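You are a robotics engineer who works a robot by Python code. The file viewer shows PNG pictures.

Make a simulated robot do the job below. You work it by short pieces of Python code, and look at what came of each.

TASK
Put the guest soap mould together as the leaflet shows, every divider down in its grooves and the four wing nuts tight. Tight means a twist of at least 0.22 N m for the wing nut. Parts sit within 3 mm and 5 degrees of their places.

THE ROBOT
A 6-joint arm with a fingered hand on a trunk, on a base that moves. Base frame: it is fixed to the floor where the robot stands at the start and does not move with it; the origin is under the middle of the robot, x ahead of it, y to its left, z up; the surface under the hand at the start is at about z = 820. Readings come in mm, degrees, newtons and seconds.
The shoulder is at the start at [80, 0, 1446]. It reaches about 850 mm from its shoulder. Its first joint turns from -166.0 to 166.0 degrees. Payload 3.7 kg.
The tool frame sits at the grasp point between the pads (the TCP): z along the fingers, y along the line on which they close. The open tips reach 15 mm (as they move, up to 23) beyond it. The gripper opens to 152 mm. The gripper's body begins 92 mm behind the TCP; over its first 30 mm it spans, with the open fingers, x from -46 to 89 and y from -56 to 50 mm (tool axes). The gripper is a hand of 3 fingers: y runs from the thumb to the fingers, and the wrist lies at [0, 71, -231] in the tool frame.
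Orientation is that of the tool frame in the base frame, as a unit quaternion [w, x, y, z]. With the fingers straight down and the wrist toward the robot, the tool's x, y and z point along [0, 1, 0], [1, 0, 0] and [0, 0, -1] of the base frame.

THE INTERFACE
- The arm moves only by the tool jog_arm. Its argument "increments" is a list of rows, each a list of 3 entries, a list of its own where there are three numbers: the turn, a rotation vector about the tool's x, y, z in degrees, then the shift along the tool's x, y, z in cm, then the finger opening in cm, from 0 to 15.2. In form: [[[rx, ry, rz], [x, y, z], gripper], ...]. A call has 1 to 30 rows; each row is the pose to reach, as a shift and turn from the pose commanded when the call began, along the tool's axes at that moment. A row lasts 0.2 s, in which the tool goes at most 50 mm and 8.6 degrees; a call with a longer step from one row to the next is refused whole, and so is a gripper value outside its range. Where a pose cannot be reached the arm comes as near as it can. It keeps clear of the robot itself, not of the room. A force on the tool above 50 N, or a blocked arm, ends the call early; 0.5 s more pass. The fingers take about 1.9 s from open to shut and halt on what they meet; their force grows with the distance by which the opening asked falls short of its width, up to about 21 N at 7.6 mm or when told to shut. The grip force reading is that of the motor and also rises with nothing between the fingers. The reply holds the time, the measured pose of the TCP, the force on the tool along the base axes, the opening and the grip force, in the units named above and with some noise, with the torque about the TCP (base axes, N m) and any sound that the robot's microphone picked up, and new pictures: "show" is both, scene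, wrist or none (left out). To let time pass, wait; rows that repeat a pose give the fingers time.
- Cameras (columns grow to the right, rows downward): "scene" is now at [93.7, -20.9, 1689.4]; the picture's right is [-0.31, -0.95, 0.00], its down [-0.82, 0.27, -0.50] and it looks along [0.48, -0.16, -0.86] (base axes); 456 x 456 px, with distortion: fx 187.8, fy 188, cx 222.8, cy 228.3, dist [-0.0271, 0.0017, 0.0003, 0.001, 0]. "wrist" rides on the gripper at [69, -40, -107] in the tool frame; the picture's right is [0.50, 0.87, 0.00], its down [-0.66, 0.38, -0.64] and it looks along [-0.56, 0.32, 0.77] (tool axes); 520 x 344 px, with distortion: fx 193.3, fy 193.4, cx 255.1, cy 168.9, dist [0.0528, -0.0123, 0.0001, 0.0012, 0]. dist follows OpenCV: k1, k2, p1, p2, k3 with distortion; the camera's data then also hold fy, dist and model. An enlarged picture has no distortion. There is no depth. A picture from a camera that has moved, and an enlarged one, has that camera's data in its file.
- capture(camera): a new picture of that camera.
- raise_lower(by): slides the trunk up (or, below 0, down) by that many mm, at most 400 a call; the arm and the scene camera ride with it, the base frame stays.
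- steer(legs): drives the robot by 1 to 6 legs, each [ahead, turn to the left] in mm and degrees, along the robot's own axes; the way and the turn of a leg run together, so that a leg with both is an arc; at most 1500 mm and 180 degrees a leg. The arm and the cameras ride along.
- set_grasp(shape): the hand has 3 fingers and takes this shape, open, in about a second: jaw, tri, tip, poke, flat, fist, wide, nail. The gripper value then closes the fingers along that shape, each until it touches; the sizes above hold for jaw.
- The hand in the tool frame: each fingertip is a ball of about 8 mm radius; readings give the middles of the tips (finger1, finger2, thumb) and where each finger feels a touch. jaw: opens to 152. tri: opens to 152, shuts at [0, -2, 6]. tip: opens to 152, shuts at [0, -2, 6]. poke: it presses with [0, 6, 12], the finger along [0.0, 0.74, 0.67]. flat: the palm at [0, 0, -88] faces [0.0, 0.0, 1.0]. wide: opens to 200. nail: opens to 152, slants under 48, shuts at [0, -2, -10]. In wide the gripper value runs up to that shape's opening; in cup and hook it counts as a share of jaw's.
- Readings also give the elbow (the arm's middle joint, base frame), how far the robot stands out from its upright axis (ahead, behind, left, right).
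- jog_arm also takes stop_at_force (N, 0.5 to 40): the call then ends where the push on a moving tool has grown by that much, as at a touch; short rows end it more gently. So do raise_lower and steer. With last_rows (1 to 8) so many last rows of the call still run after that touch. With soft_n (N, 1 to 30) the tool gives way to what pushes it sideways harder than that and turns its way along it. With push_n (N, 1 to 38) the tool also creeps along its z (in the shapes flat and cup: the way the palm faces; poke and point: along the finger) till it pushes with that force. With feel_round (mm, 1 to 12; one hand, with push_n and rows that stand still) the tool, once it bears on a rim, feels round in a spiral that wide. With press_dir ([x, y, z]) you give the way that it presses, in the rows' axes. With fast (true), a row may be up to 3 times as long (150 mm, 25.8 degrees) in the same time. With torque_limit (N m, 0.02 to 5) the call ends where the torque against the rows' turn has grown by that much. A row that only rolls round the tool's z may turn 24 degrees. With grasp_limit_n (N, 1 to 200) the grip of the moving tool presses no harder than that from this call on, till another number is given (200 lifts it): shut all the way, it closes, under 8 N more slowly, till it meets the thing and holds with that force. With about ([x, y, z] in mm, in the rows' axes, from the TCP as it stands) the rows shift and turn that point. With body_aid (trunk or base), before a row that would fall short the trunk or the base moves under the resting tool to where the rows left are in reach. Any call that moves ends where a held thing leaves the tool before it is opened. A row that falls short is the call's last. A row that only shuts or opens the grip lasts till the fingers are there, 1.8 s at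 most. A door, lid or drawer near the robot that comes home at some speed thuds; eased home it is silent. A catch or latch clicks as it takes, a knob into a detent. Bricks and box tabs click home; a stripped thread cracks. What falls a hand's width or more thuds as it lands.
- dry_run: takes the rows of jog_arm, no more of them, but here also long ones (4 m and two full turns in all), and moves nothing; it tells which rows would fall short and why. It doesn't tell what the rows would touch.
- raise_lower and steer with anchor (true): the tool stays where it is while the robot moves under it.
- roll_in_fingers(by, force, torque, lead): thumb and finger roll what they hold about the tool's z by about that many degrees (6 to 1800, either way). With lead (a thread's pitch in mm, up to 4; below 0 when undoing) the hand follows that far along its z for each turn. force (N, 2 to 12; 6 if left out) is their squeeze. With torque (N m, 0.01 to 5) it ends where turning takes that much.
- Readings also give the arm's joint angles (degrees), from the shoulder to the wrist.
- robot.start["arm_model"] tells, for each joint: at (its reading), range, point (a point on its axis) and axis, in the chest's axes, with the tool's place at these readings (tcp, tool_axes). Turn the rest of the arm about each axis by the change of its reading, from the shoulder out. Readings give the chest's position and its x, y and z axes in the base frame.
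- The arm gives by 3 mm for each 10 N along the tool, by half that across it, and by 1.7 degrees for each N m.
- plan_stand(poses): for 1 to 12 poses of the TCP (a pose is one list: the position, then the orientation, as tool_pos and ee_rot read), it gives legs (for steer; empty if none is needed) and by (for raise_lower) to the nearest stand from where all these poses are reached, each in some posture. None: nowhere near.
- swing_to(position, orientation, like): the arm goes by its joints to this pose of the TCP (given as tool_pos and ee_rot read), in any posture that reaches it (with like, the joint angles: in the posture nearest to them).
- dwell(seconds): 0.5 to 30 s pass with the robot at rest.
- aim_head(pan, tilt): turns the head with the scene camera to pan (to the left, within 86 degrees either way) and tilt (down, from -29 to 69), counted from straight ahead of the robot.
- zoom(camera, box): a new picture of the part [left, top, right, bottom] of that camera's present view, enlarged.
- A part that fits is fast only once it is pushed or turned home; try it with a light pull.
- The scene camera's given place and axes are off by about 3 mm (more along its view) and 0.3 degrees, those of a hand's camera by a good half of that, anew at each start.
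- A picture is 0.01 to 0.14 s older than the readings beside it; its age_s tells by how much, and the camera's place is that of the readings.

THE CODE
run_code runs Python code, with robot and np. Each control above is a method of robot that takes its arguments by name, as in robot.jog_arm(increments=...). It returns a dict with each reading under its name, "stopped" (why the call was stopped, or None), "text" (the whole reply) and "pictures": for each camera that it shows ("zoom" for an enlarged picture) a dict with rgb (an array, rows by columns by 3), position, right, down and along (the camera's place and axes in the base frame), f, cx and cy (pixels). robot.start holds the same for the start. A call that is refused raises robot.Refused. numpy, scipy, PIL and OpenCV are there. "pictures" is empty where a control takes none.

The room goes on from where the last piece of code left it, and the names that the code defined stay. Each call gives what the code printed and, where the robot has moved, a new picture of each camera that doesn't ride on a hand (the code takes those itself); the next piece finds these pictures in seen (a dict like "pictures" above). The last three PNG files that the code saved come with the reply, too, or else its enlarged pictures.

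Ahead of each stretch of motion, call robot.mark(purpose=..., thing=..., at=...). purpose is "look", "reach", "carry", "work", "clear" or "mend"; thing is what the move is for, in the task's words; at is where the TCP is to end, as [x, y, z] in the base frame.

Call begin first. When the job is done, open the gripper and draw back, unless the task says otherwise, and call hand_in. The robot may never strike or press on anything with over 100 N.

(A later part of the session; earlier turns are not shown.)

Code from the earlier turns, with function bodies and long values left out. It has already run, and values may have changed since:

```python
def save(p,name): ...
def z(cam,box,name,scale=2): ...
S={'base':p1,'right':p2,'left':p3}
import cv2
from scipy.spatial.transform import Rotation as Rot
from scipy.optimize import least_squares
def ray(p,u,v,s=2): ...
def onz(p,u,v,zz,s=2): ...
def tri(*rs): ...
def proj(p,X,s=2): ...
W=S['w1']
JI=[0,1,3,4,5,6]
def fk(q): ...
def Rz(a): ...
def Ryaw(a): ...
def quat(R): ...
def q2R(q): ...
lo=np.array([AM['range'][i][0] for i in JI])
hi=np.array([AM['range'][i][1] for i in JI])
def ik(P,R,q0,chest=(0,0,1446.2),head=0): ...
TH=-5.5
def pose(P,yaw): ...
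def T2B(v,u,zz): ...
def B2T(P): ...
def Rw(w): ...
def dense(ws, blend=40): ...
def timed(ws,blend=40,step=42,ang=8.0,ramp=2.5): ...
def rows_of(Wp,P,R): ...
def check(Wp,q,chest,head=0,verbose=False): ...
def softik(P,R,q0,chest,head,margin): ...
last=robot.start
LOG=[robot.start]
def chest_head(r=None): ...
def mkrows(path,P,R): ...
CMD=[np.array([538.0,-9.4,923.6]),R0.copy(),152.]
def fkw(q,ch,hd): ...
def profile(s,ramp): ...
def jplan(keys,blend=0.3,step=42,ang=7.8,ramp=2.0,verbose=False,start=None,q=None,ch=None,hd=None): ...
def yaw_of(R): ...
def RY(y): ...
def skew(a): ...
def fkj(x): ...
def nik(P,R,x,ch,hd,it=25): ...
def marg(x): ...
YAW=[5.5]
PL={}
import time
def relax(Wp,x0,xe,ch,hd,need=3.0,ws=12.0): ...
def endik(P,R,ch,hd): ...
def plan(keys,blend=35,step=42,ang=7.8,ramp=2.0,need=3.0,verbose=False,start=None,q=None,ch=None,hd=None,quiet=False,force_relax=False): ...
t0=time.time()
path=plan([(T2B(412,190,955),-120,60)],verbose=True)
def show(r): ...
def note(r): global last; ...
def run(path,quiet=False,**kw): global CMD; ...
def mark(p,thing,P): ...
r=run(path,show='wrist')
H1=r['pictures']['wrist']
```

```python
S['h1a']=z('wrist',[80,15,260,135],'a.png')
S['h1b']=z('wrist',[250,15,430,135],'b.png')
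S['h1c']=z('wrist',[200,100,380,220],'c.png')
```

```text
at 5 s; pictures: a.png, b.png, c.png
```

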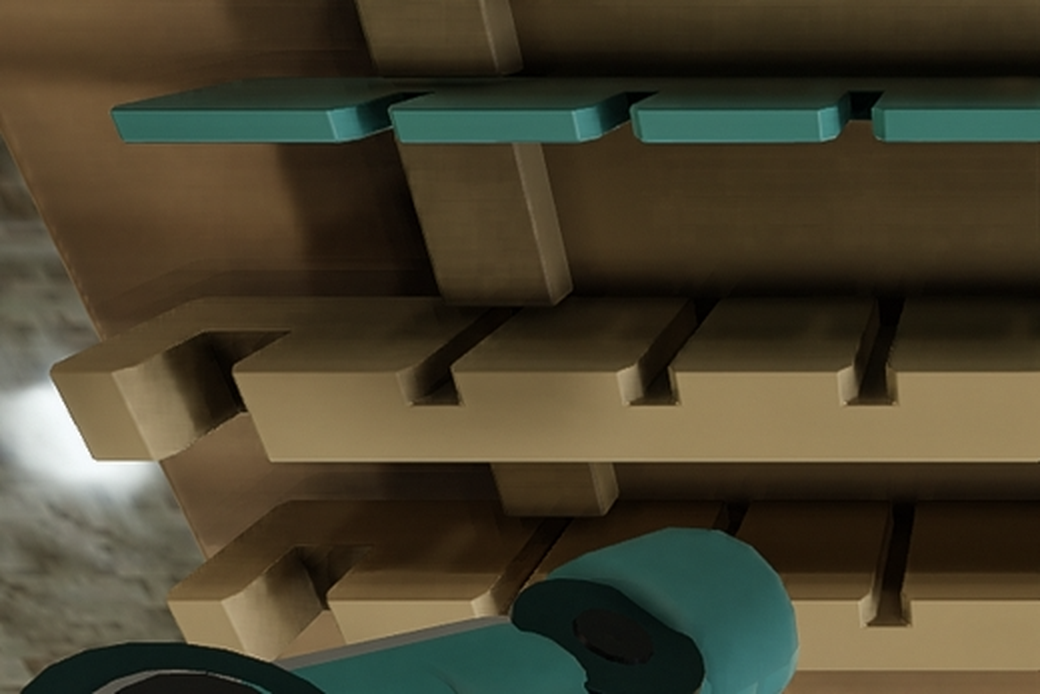

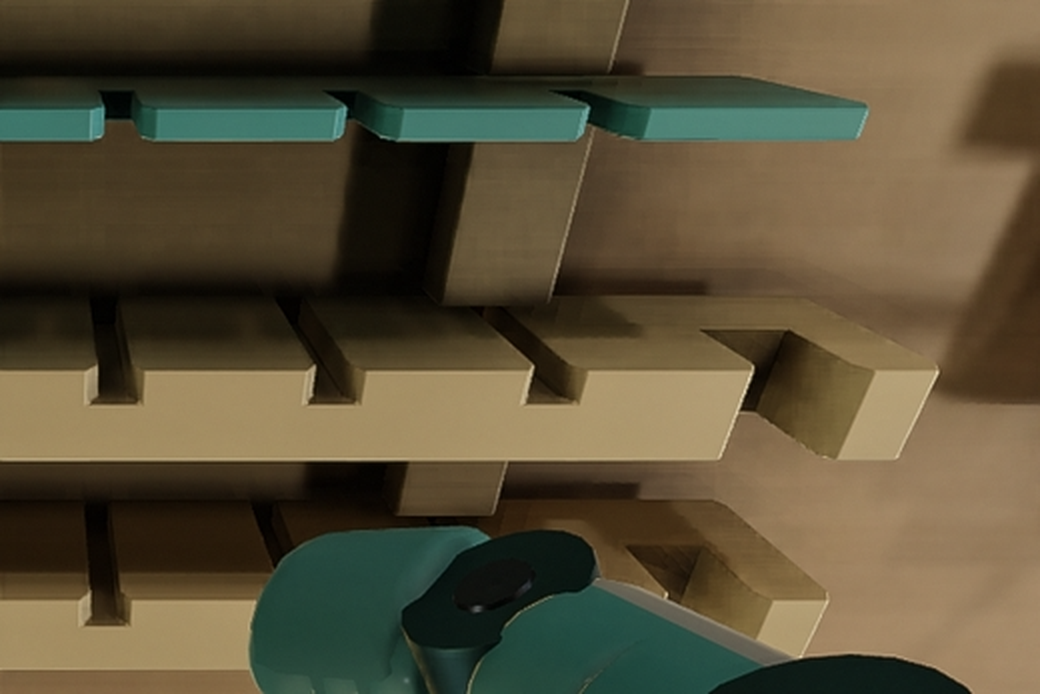

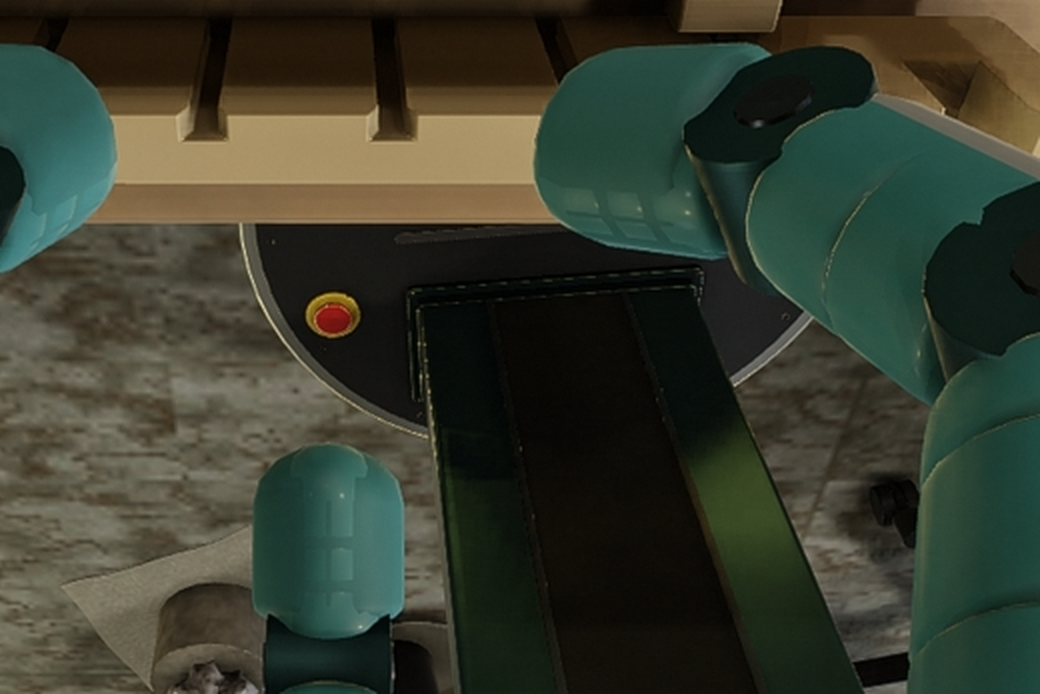

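```python
a,b=S['h1a'],S['h1b'];L2=S['left2'];B2=S['base2']
print(tri(ray(b,938,370),ray(S['w3'],214,143)))
print(tri(ray(b,897,458),ray(S['w3'],87,57)))
print(tri(ray(b,866,120),ray(S['w3'],530,135)))
print('scene+wrist',tri(ray(a,52,372),ray(L2,71,575)),tri(ray(a,95,459),ray(L2,69,604)),tri(ray(b,938,370),ray(L2,832,418)))
for zz in (864,867):
    print(zz)
    print('w2',np.array([B2T(onz(a,52,372,zz)),B2T(onz(a,95,459,zz)),B2T(onz(b,938,370,zz)),B2T(onz(b,897,458,zz))]))
    print('w2 notch',np.array([B2T(onz(a,113,372,zz)),B2T(onz(a,236,372,zz)),B2T(onz(b,752,370,zz)),B2T(onz(b,874,370,zz))]))
    print('w2 grooves',np.array([B2T(onz(a,x,372,zz)) for x in (397,455,616,677,837,897)]+[B2T(onz(b,x,370,zz)) for x in (84,143,306,365,528,587)]).T,B2T(onz(a,870,406,zz)))
    print('w1',np.array([B2T(onz(a,168,601,zz)),B2T(onz(a,900,669,zz)),B2T(onz(b,828,600,zz)),B2T(onz(b,100,669,zz))]))
    print('teal',np.array([B2T(onz(a,112,110,zz)),B2T(onz(a,122,142,zz)),B2T(onz(b,868,106,zz)),B2T(onz(b,857,139,zz))]))
for zz in (824,826,828,830): print(zz,B2T(onz(a,205,298,zz)),B2T(onz(b,800,298,zz)))
for n,zz,pts in [('liner',835,[(130,301),(629,207),(743,519),(203,632)]),('endstop top',843,[(32,282),(57,278),(61,300),(35,305),(690,157),(709,153),(715,172),(695,177),(105,646),(131,642),(137,671),(109,676),(819,497),(841,493),(850,517),(827,521)]),('cleat',843,[(163,234),(272,213),(275,229),(166,250),(263,652),(383,628),(386,646),(266,670)]),('base',832,[(17,228),(680,104),(880,619),(126,783)])]:
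    print(n,np.array([B2T(onz(B2,*p,zz)) for p in pts])[:,:2].T)
```

```text
(array([444.4,  14.5, 879.5]), [0.5396232389730585, 0.5396232389730325])
(array([431.3,  16.1, 880.5]), [0.9504034371135183, 0.9504034371133427])
(array([476.2,  32.8, 872.7]), [1.080140991661196, 1.080140991661087])
scene+wrist (array([469.7, 292.8, 874.7]), [1.9517609354710608, 1.9517609354710206]) (array([457.3, 293.2, 876.7]), [1.4943066248978225, 1.4943066248977486]) (array([441.8,   5.4, 868.3]), [1.4140090553430953, 1.41400905534307])
864
w2 [[436.9 347.2 864. ]
 [422.9 347.5 864. ]
 [437.1  45.7 864. ]
 [422.9  45.5 864. ]]
w2 notch [[436.9 337.3 864. ]
 [436.9 317.4 864. ]
 [437.1  75.8 864. ]
 [437.1  56.1 864. ]]
w2 grooves [[436.9 436.9 436.9 436.9 436.9 436.9 437.1 437.1 437.1 437.1 437.1 437.1]
 [291.3 281.9 255.8 245.9 219.9 210.2 184.2 174.6 148.2 138.6 112.2 102.6]
 [864.  864.  864.  864.  864.  864.  864.  864.  864.  864.  864.  864. ]] [431.6 215.  864. ]
w1 [[396.8 347.4 864. ]
 [382.7 213.1 864. ]
 [396.8  45.6 864. ]
 [382.5 179.6 864. ]]
teal [[472.3 319.7 864. ]
 [468.4 320.2 864. ]
 [472.7  73.7 864. ]
 [468.7  73.4 864. ]]
867
w2 [[437.8 344.9 867. ]
 [424.  345.1 867. ]
 [438.   47.9 867. ]
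 [424.   47.7 867. ]]
w2 notch [[437.8 335.1 867. ]
 [437.8 315.5 867. ]
 [438.   77.6 867. ]
 [438.   58.1 867. ]]
w2 grooves [[437.8 437.8 437.8 437.8 437.8 437.8 438.  438.  438.  438.  438.  438. ]
 [289.8 280.5 254.8 245.  219.5 209.9 184.3 174.8 148.8 139.4 113.4 104. ]
 [867.  867.  867.  867.  867.  867.  867.  867.  867.  867.  867.  867. ]] [432.5 214.6 867. ]
w1 [[398.3 345.  867. ]
 [384.4 212.7 867. ]
 [398.3  47.8 867. ]
 [384.1 179.8 867. ]]
teal [[472.6 317.7 867. ]
 [468.8 318.2 867. ]
 [473.   75.5 867. ]
 [469.1  75.2 867. ]]
824 [438.7 343.1 824. ] [438.6  48.3 824. ]
826 [439.2 341.8 826. ] [439.1  49.5 826. ]
828 [439.6 340.5 828. ] [439.5  50.8 828. ]
830 [440.1 339.3 830. ] [440.  52. 830.]
liner [[ 641.8  641.7  476.4  475.5]
 [ -57.4 -291.6 -291.9  -57.2]]
endstop top [[ 656.2  655.9  643.9  643.9  657.4  657.7  646.7  646.1  474.7  474.1  460.9  461.3  475.7  475.5  463.8  464.1]
 [ -16.   -27.3  -27.1  -15.3 -324.8 -334.1 -333.5 -323.6  -16.5  -27.2  -27.2  -15.7 -324.  -333.7 -333.6 -323.5]]
cleat [[ 668.8  669.2  660.3  659.9  457.9  457.5  449.4  449.9]
 [ -78.2 -129.  -128.4  -77.9  -78.9 -129.2 -128.5  -78.4]]
base [[ 694.3  695.5  420.7  419.1]
 [ -14.1 -333.7 -333.7  -14.2]]
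at 5 s; pictures: none, as the robot has not moved
```

```python
path=plan([(T2B(398,196,897),-120,40)])
r=run(path,show='wrist');save(r['pictures']['wrist'],'a.png')
S['h2a']=z('wrist',[20,5,200,125],'b.png')
S['h2b']=z('wrist',[320,5,500,125],'c.png')
```

```text
rows 4 exact lean 0.0 dev 0 slack 23.7 max dq 4.5 qend [-18.7   2.  100.2  23.6 -69.7 142.5]
t 6.6 stopped None | T [398.6 196.4 895.2] yaw -119.8 F(T) [-0.2  0.4  0.2] Tq [-0.02, 0.07, 0.01] gap 41.5 gf 4.4 tips [[22.0, 12.8, 5.3], [-22.4, 12.9, 5.8], [-0.4, -27.0, 4.7]]
    joints allow a turn about the tool's z of: [20.0, -80.0]
at 7 s; pictures: scene, a.png, b.png, c.png
```

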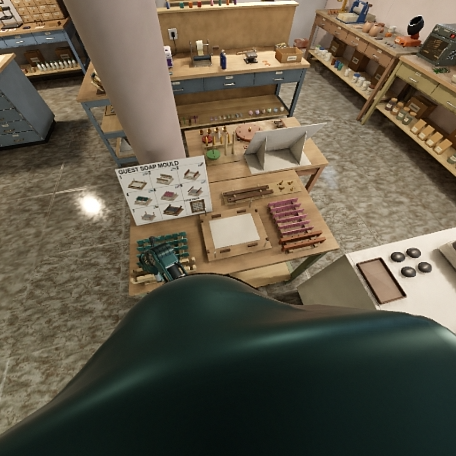

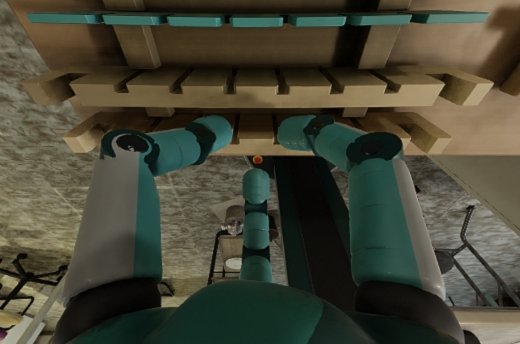

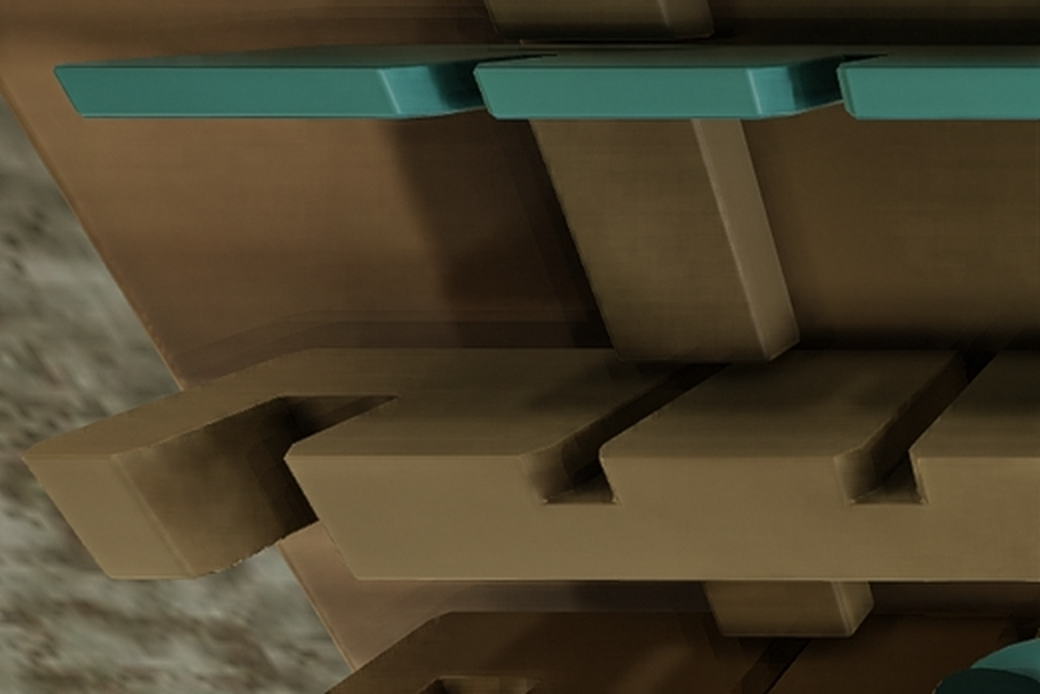

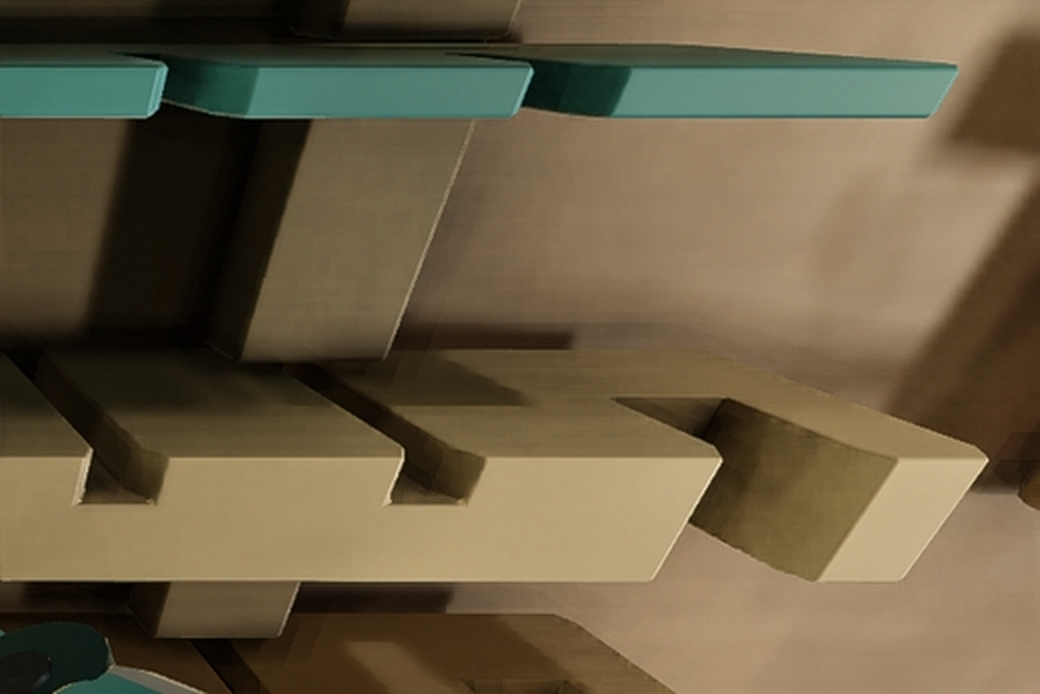

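```python
a2,b2=S['h2a'],S['h2b']
def T(n,*rs):
    x,e=tri(*rs);print(n,B2T(x),'err %.2f'%max(e));return B2T(x)
T('w2 L far',ray(a,52,372),ray(a2,24,456));T('w2 L near',ray(a,95,459),ray(a2,109,578))
T('w2 R far',ray(b,938,370),ray(b2,988,459));T('w2 R near',ray(b,897,458),ray(b2,901,580))
T('notch L in near',ray(a,272,460),ray(a2,358,578));T('notch R in near',ray(b,720,459),ray(b2,652,580))
T('notch L bottom out',ray(a,202,332),ray(a2,280,397));T('notch L bottom in',ray(a,290,332),ray(a2,399,397))
T('notch R bottom in',ray(b,700,331),ray(b2,612,398));T('notch R bottom out',ray(b,789,331),ray(b2,729,399))
T('bottom L',ray(a,205,298),ray(a2,305,349));T('bottom R',ray(b,800,298),ray(b2,712,351))
T('teal L far',ray(a,112,110),ray(a2,54,68));T('teal L near',ray(a,122,142),ray(a2,79,117))
T('teal R far',ray(b,868,106),ray(b2,958,66));T('teal R near',ray(b,857,139),ray(b2,928,117))
T('teal slot bottom L',ray(a,428,92),ray(a2,557,56));T('teal slot bottom R',ray(b,550,91),ray(b2,440,54))
T('block top',ray(a,553,304),ray(a2,770,360))
for k in (a,a2): print(B2T(k['position']))
for r_ in LOG: 
    print(r_['tool_pos'],r_['ee_rot'])
for k,r_ in ((W,LOG[0]),(a,LOG[2]),(a2,LOG[3])):
    R=q2R(r_['ee_rot']);print(np.round(R.T@(np.array(k['position'])-r_['tool_pos']),2).tolist(),np.round(R.T@np.array(k['right']),4).tolist(),np.round(R.T@np.array(k['along']),4).tolist())
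```

```text
w2 L far [437.6 344.  868.1] err 0.46
w2 L near [423.8 344.1 868.3] err 0.63
w2 R far [440.   53.4 874.4] err 0.00
w2 R near [426.6  53.1 874.3] err 0.07
notch L in near [423.1 315.7 866.6] err 0.52
notch R in near [426.7  82.  874.9] err 0.09
notch L bottom out [436.7 335.3 840.9] err 0.40
notch L bottom in [436.8 319.5 841.2] err 0.36
notch R bottom in [441.1  82.2 856.1] err 0.09
notch R bottom out [440.2  65.5 852.7] err 0.06
bottom L [438.  344.4 822. ] err 0.28
bottom R [440.7  53.4 832.3] err 0.21
teal L far [471.8 320.9 862.3] err 0.27
teal L near [467.9 321.8 861.6] err 0.24
teal R far [473.1  77.3 870.1] err 0.16
teal R near [469.3  76.6 869.4] err 0.11
teal slot bottom L [471.9 284.5 839.2] err 0.19
teal slot bottom R [473.2 115.2 852.8] err 0.22
block top [436.5 279.4 820.2] err 0.32
[ 492.7  191.8 1060.1]
[ 478.6  195.8 1001.1]
[536.9, -10.1, 923.5] [0.0, 0.707, 0.707, -0.001]
[536.9, -10.1, 923.5] [0.0, 0.707, 0.707, -0.001]
[428.6, 149.6, 953.4] [-0.001, 0.953, -0.304, -0.001]
[415.6, 157.3, 895.2] [-0.002, 0.953, -0.303, 0.0]
[69.25, -38.35, -106.34] [0.4994, 0.8663, -0.0033] [-0.5563, 0.3236, 0.7653]
[68.53, -41.77, -106.82] [0.498, 0.8672, -0.0018] [-0.5572, 0.3214, 0.7657]
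[69.65, -39.6, -105.83] [0.5002, 0.8659, -0.001] [-0.5569, 0.3227, 0.7654]
at 7 s; pictures: none, as the robot has not moved
```

```python
S['h2c']=z('wrist',[196,95,316,205],'a.png')
S['h2d']=z('wrist',[270,95,410,190],'b.png')
S['h2e']=z('scene',[135,240,195,290],'c.png')
```

```text
at 7 s; pictures: a.png, b.png, c.png
```

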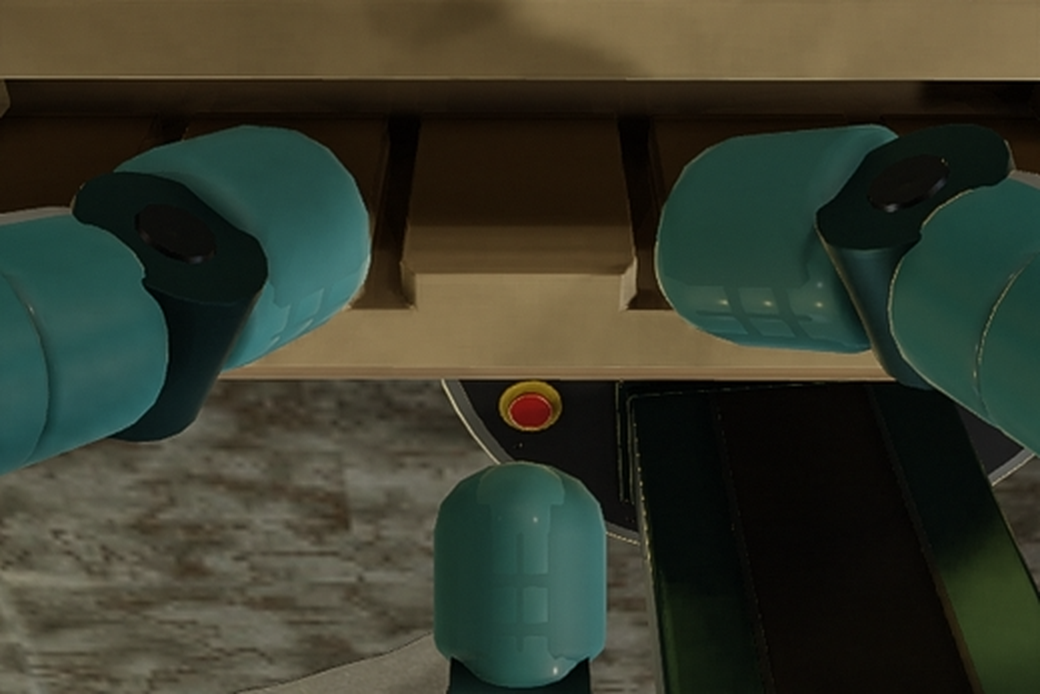

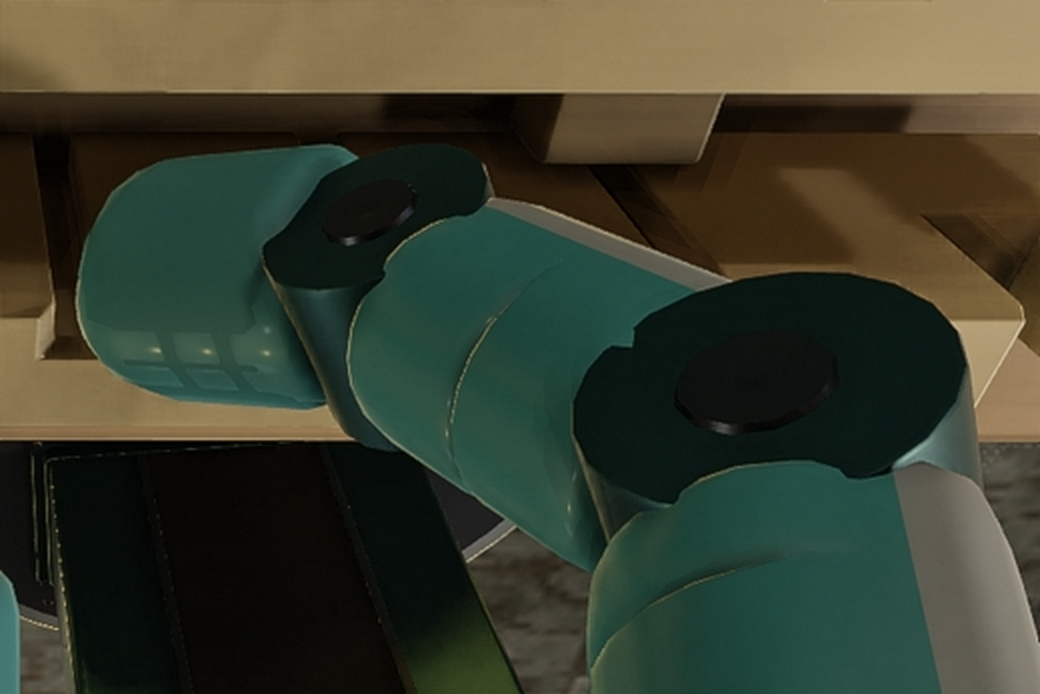

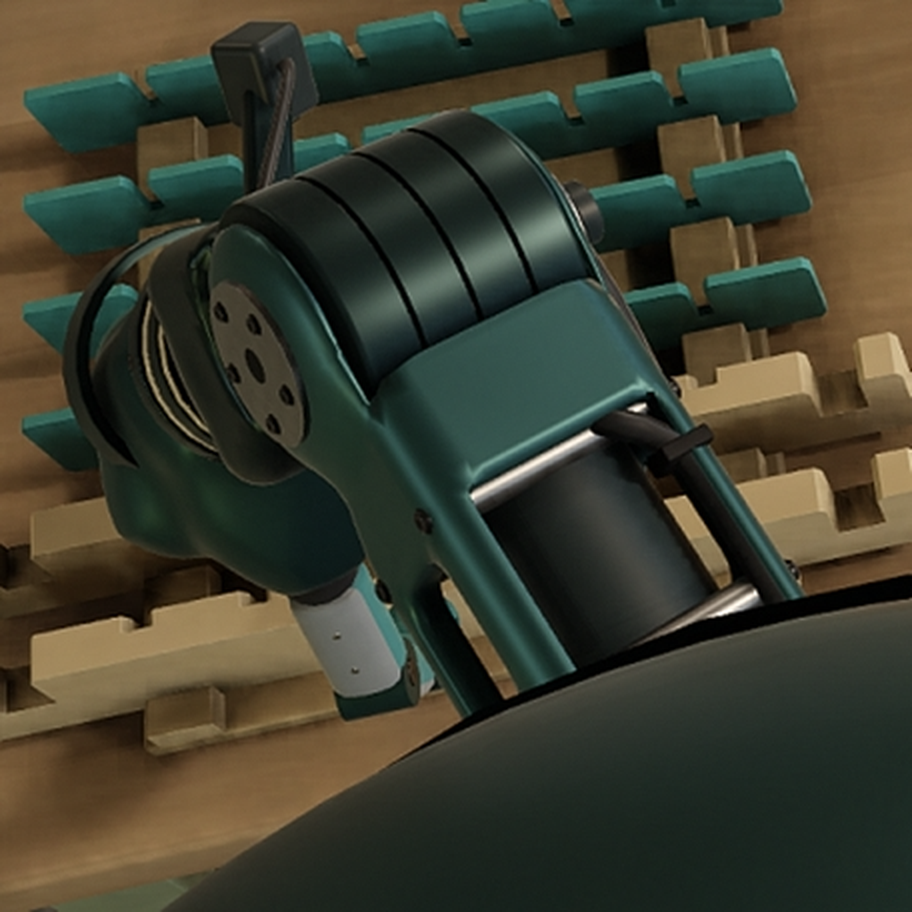

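```python
CAMP=np.array([69.2,-39.9,-106.5]);cr=np.array([0.4995,0.8663,-0.002]);ca=np.array([-0.5568,0.3226,0.7655]);cr/=np.linalg.norm(cr);ca-=cr*(ca@cr);ca/=np.linalg.norm(ca);cd=np.cross(ca,cr)
CAMR=np.c_[cr,cd,ca]
def intool(p):
    q=dict(p);q.update(position=CAMP,right=cr,down=cd,along=ca);return q
def fing(p,u,v,az,off):
    o,d=ray(intool(p),u,v);er=np.array([np.cos(np.radians(az)),np.sin(np.radians(az)),0]);et=np.array([-er[1],er[0],0])
    x=o+d*(off-o@et)/(d@et);return np.array([x@er,x[2]])
print('f1 distal joint',fing(S['h2d'],370,210,30,-11.5),'mid joint',fing(S['h2d'],756,378,30,-13.5))
print('thumb distal joint',fing(S['h2c'],176,232,270,11.5),'f1',fing(S['h2c'],908,180,30,-11.5))
print('f2 tip',[fing(S['h2c'],520,v,150,0) if 0 else None for v in (462,)])
for n,t in zip(('f1','f2','th'),last['fingertips']): print(n,proj(intool(S['h2c']),np.array(t)))
print('f zoom',S['h2c']['f'])
```

```text
f1 distal joint [ 44.7 -13.3] mid joint [ 56.8 -46.7]
thumb distal joint [ 38.8 -16.3] f1 [ 44.7 -13. ]
f2 tip [None]
f1 [[723.  270.3]]
f2 [[513.2 534.5]]
th [[287.1 269.8]]
f zoom 613.0
at 7 s; pictures: none, as the robot has not moved
```

```python
path=plan([(T2B(399,196.5,886),-120,34),(T2B(399,196.5,872),-120,34)],blend=5,step=10,ramp=1.5)
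r=run(path,stop_at_force=6,show='wrist');save(r['pictures']['wrist'],'a.png')
S['h3c']=z('wrist',[196,95,316,205],'b.png')
```

```text
rows 4 exact lean 0.0 dev 0 slack 26.8 max dq 2.1 qend [-18.7   2.   94.8  24.5 -64.7 140.1]
t 8.1 stopped None | T [398.3 197.2 871.5] yaw -120.0 F(T) [-0.4 -0.5  3.1] Tq [-0.12, -0.07, -0.07] gap 34.2 gf 0.0 tips [[22.4, 13.0, 6.1], [-22.2, 11.8, 5.6], [-0.1, -25.7, 5.7]]
    touch: [[40.6, 17.5, -1.6], -, -] | joints allow a turn about the tool's z of: [20.0, -90.0]
at 8 s; pictures: scene, a.png, b.png
```

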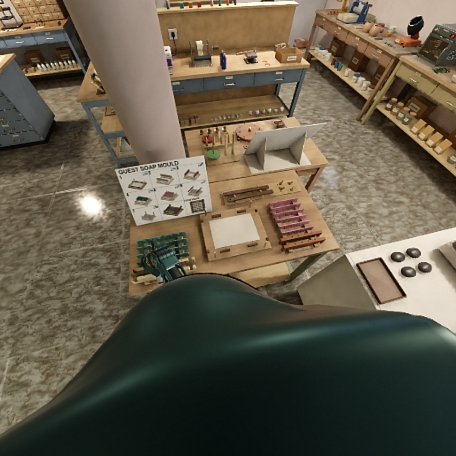

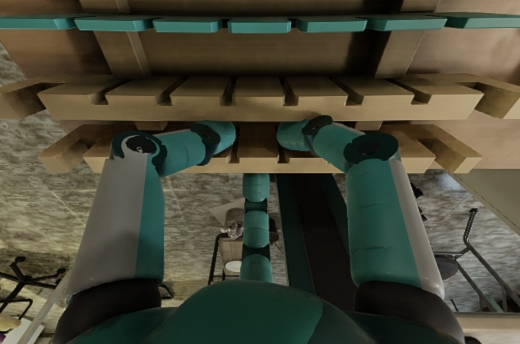

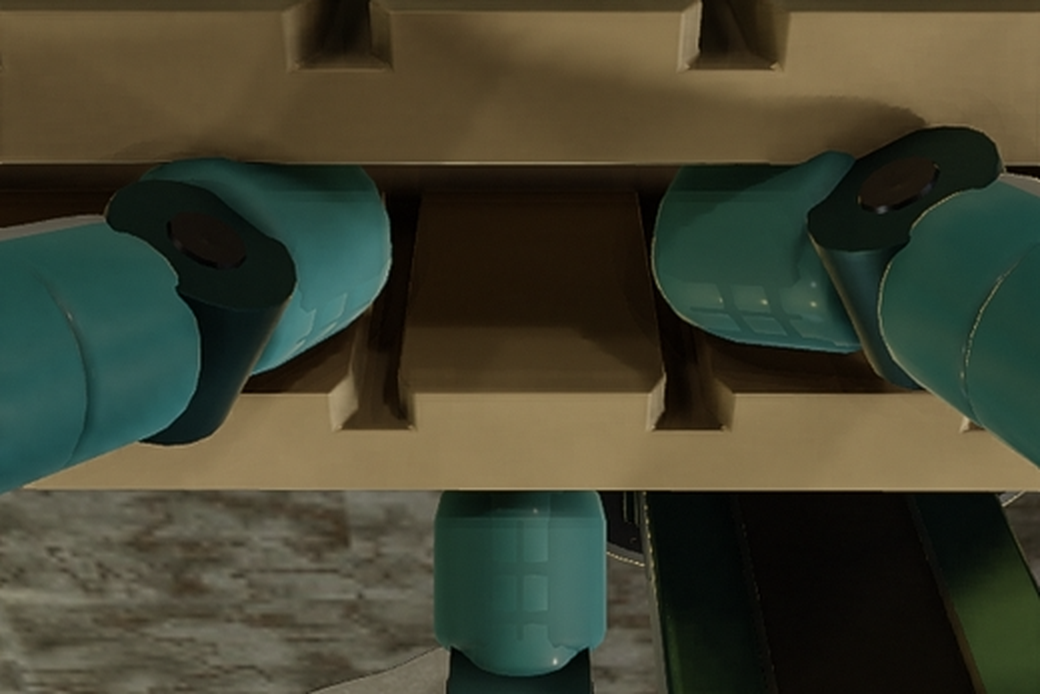

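```python
GY=np.array([np.cos(np.radians(-30)),np.sin(np.radians(-30)),0]);GX=np.array([0.5,np.sqrt(3)/2,0])
def tipsG(r):
    t=np.array(r['fingertips']);return np.c_[t@GX,t@GY,t[:,2]]
def grip(g,n=1,**kw):
    r=note(robot.jog_arm(increments=[[[0,0,0],[0,0,0],g/10]]*n,**kw));CMD[2]=g;show(r);return r
r=grip(0,3,show='wrist');print(tipsG(r));save(r['pictures']['wrist'],'a.png')
S['h4c']=z('wrist',[196,95,316,205],'b.png')
```

```text
t 9.8 stopped None | T [398.9 196.3 870.6] yaw -119.8 F(T) [-2.  -0.2 -1. ] Tq [0.03, 0.0, -0.02] gap 16.5 gf 14.2 tips [[8.2, 4.1, 2.1], [-17.4, 10.1, 6.8], [-0.5, -8.6, 2.5]]
    mean force: [-0.47, 0.11, 0.77] | touch: [[3.3, 7.4, 6.9], [-13.6, 7.9, 5.7], [-4.7, -5.9, 2.8]] | joints allow a turn about the tool's z of: [20.0, -90.0]
[[  7.7   5.1   2.1]
 [  0.  -20.1   6.8]
 [ -7.7   3.9   2.5]]
at 10 s; pictures: scene, a.png, b.png
```

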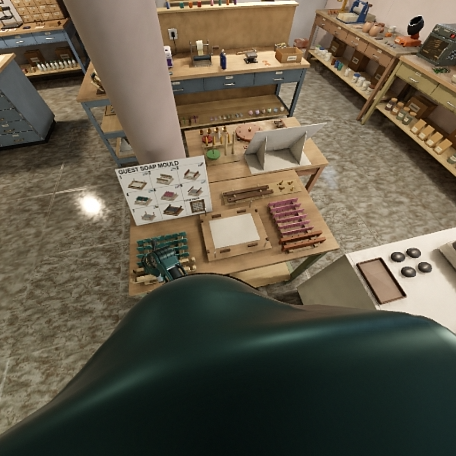

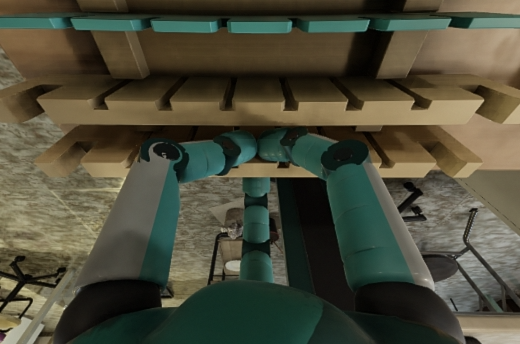

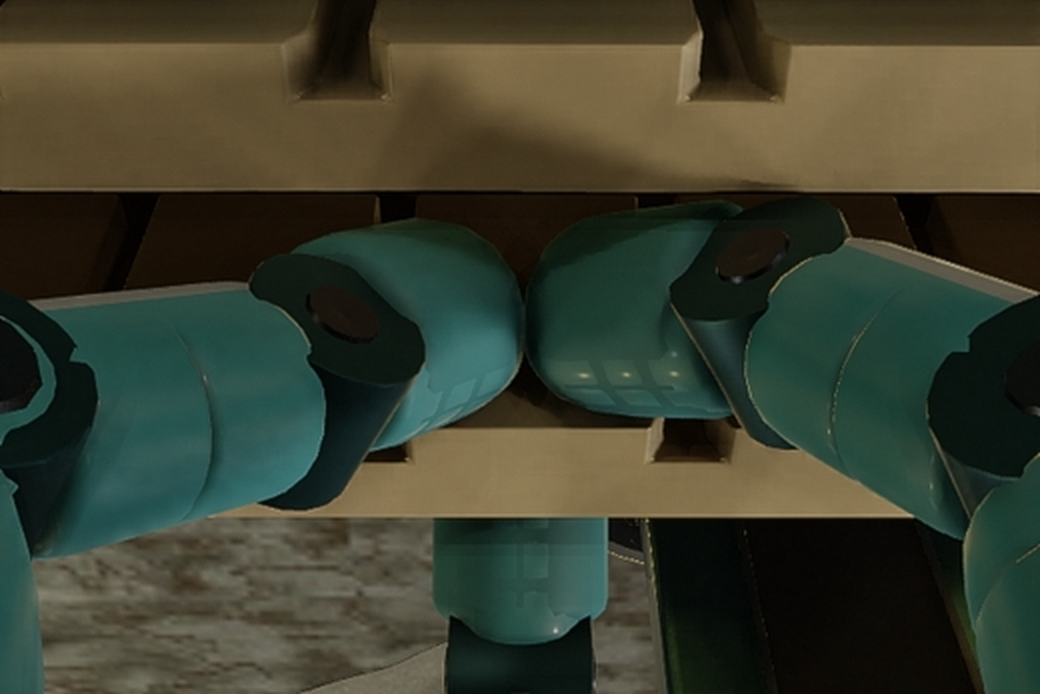

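```python
mark('carry','long wall',T2B(470,-174,876))
path=plan([(T2B(399,196.5,900),-120,0),(T2B(399,196.5,962),-120,0),(T2B(470,-174,962),-120,0),(T2B(470,-174,925),-120,0)],blend=[5,35,25],step=36,ramp=3)
r=run(path,show='wrist');print(tipsG(r));save(r['pictures']['wrist'],'a.png');F1=r['pictures']['wrist']
S['p1a']=z('wrist',[10,0,250,160],'b.png')
S['p1b']=z('wrist',[265,0,505,160],'c.png')
```

```text
rows 17 exact lean 0.0 dev 0 slack 6.1 max dq 7.0 qend [  40.    23.1   76.7   40.6 -100.3   92.9]
t 13.7 stopped None | T [ 468.7 -174.9  925.1] yaw -119.9 F(T) [-0.2 -0.3 -1.1] Tq [-0.03, -0.04, -0.02] gap 15.8 gf 21.5 tips [[7.0, 4.1, 3.5], [-17.4, 10.1, 6.8], [-0.1, -7.4, 1.5]]
    touch: [[1.6, 4.6, 7.4], [-14.7, 8.4, 6.7], [-2.7, -5.1, 2.4]] | joints allow a turn about the tool's z of: [70.0, -30.0]
[[  7.1   4.    3.5]
 [  0.  -20.1   6.8]
 [ -6.5   3.6   1.5]]
at 14 s; pictures: scene, a.png, b.png, c.png
```

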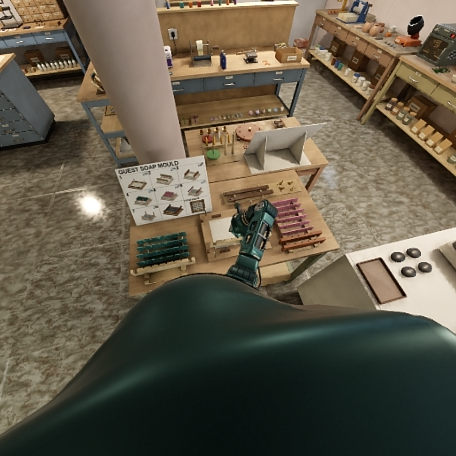

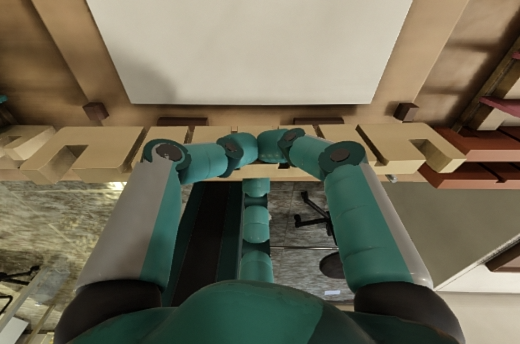

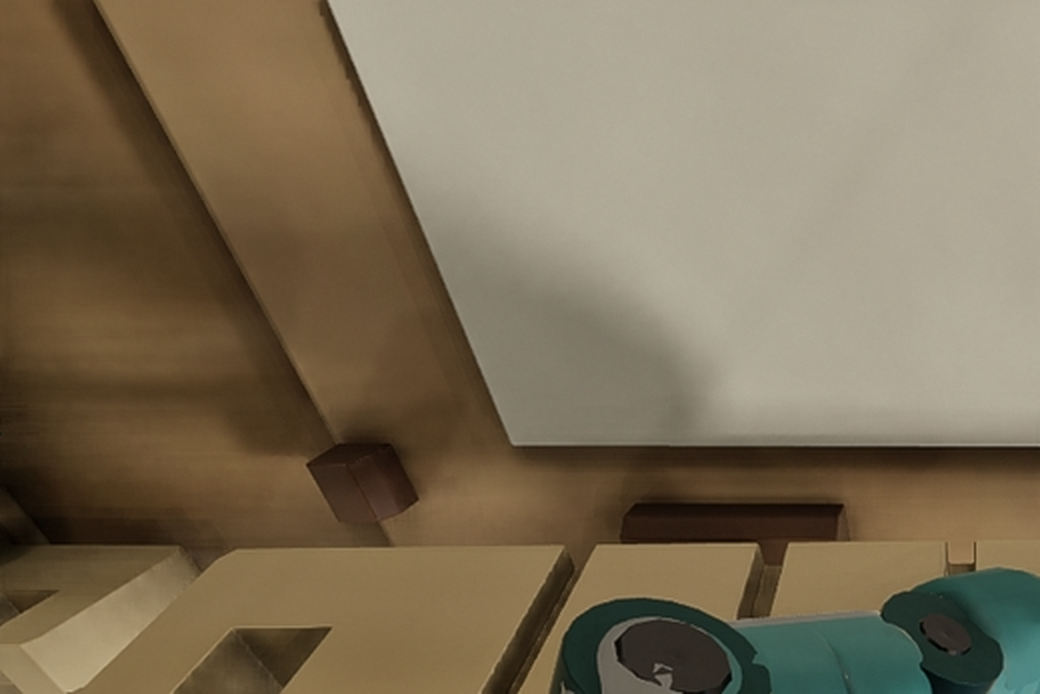

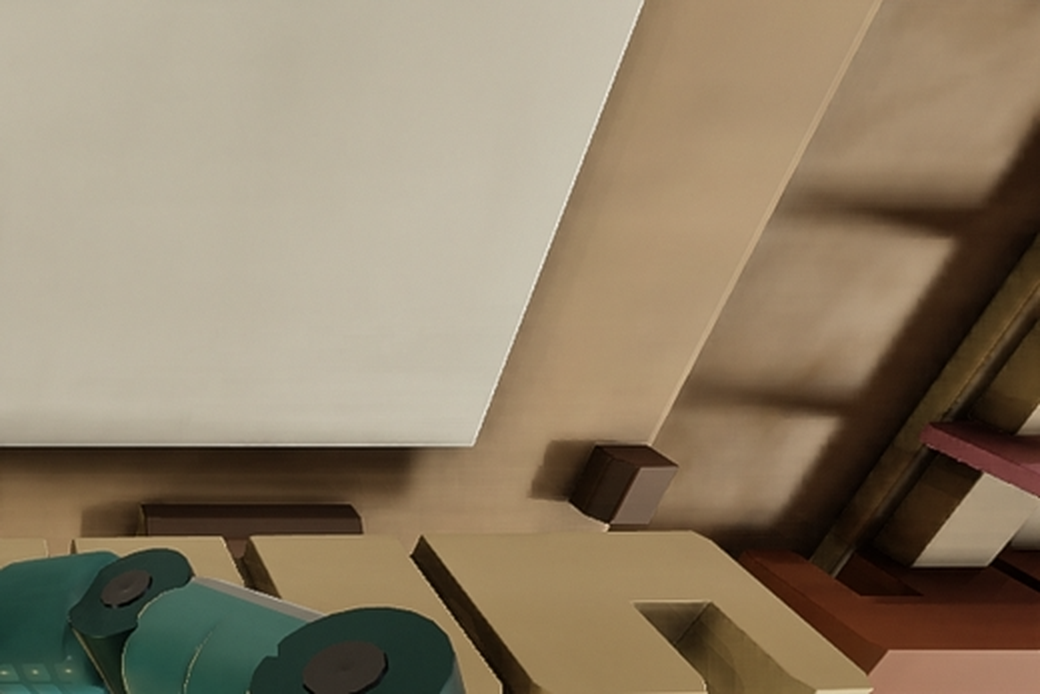

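```python
S['p1c']=z('wrist',[5,95,155,195],'a.png')
S['p1d']=z('wrist',[350,95,500,195],'b.png')
S['p1e']=z('scene',[196,200,272,276],'c.png')
```

```text
at 14 s; pictures: a.png, b.png, c.png
```

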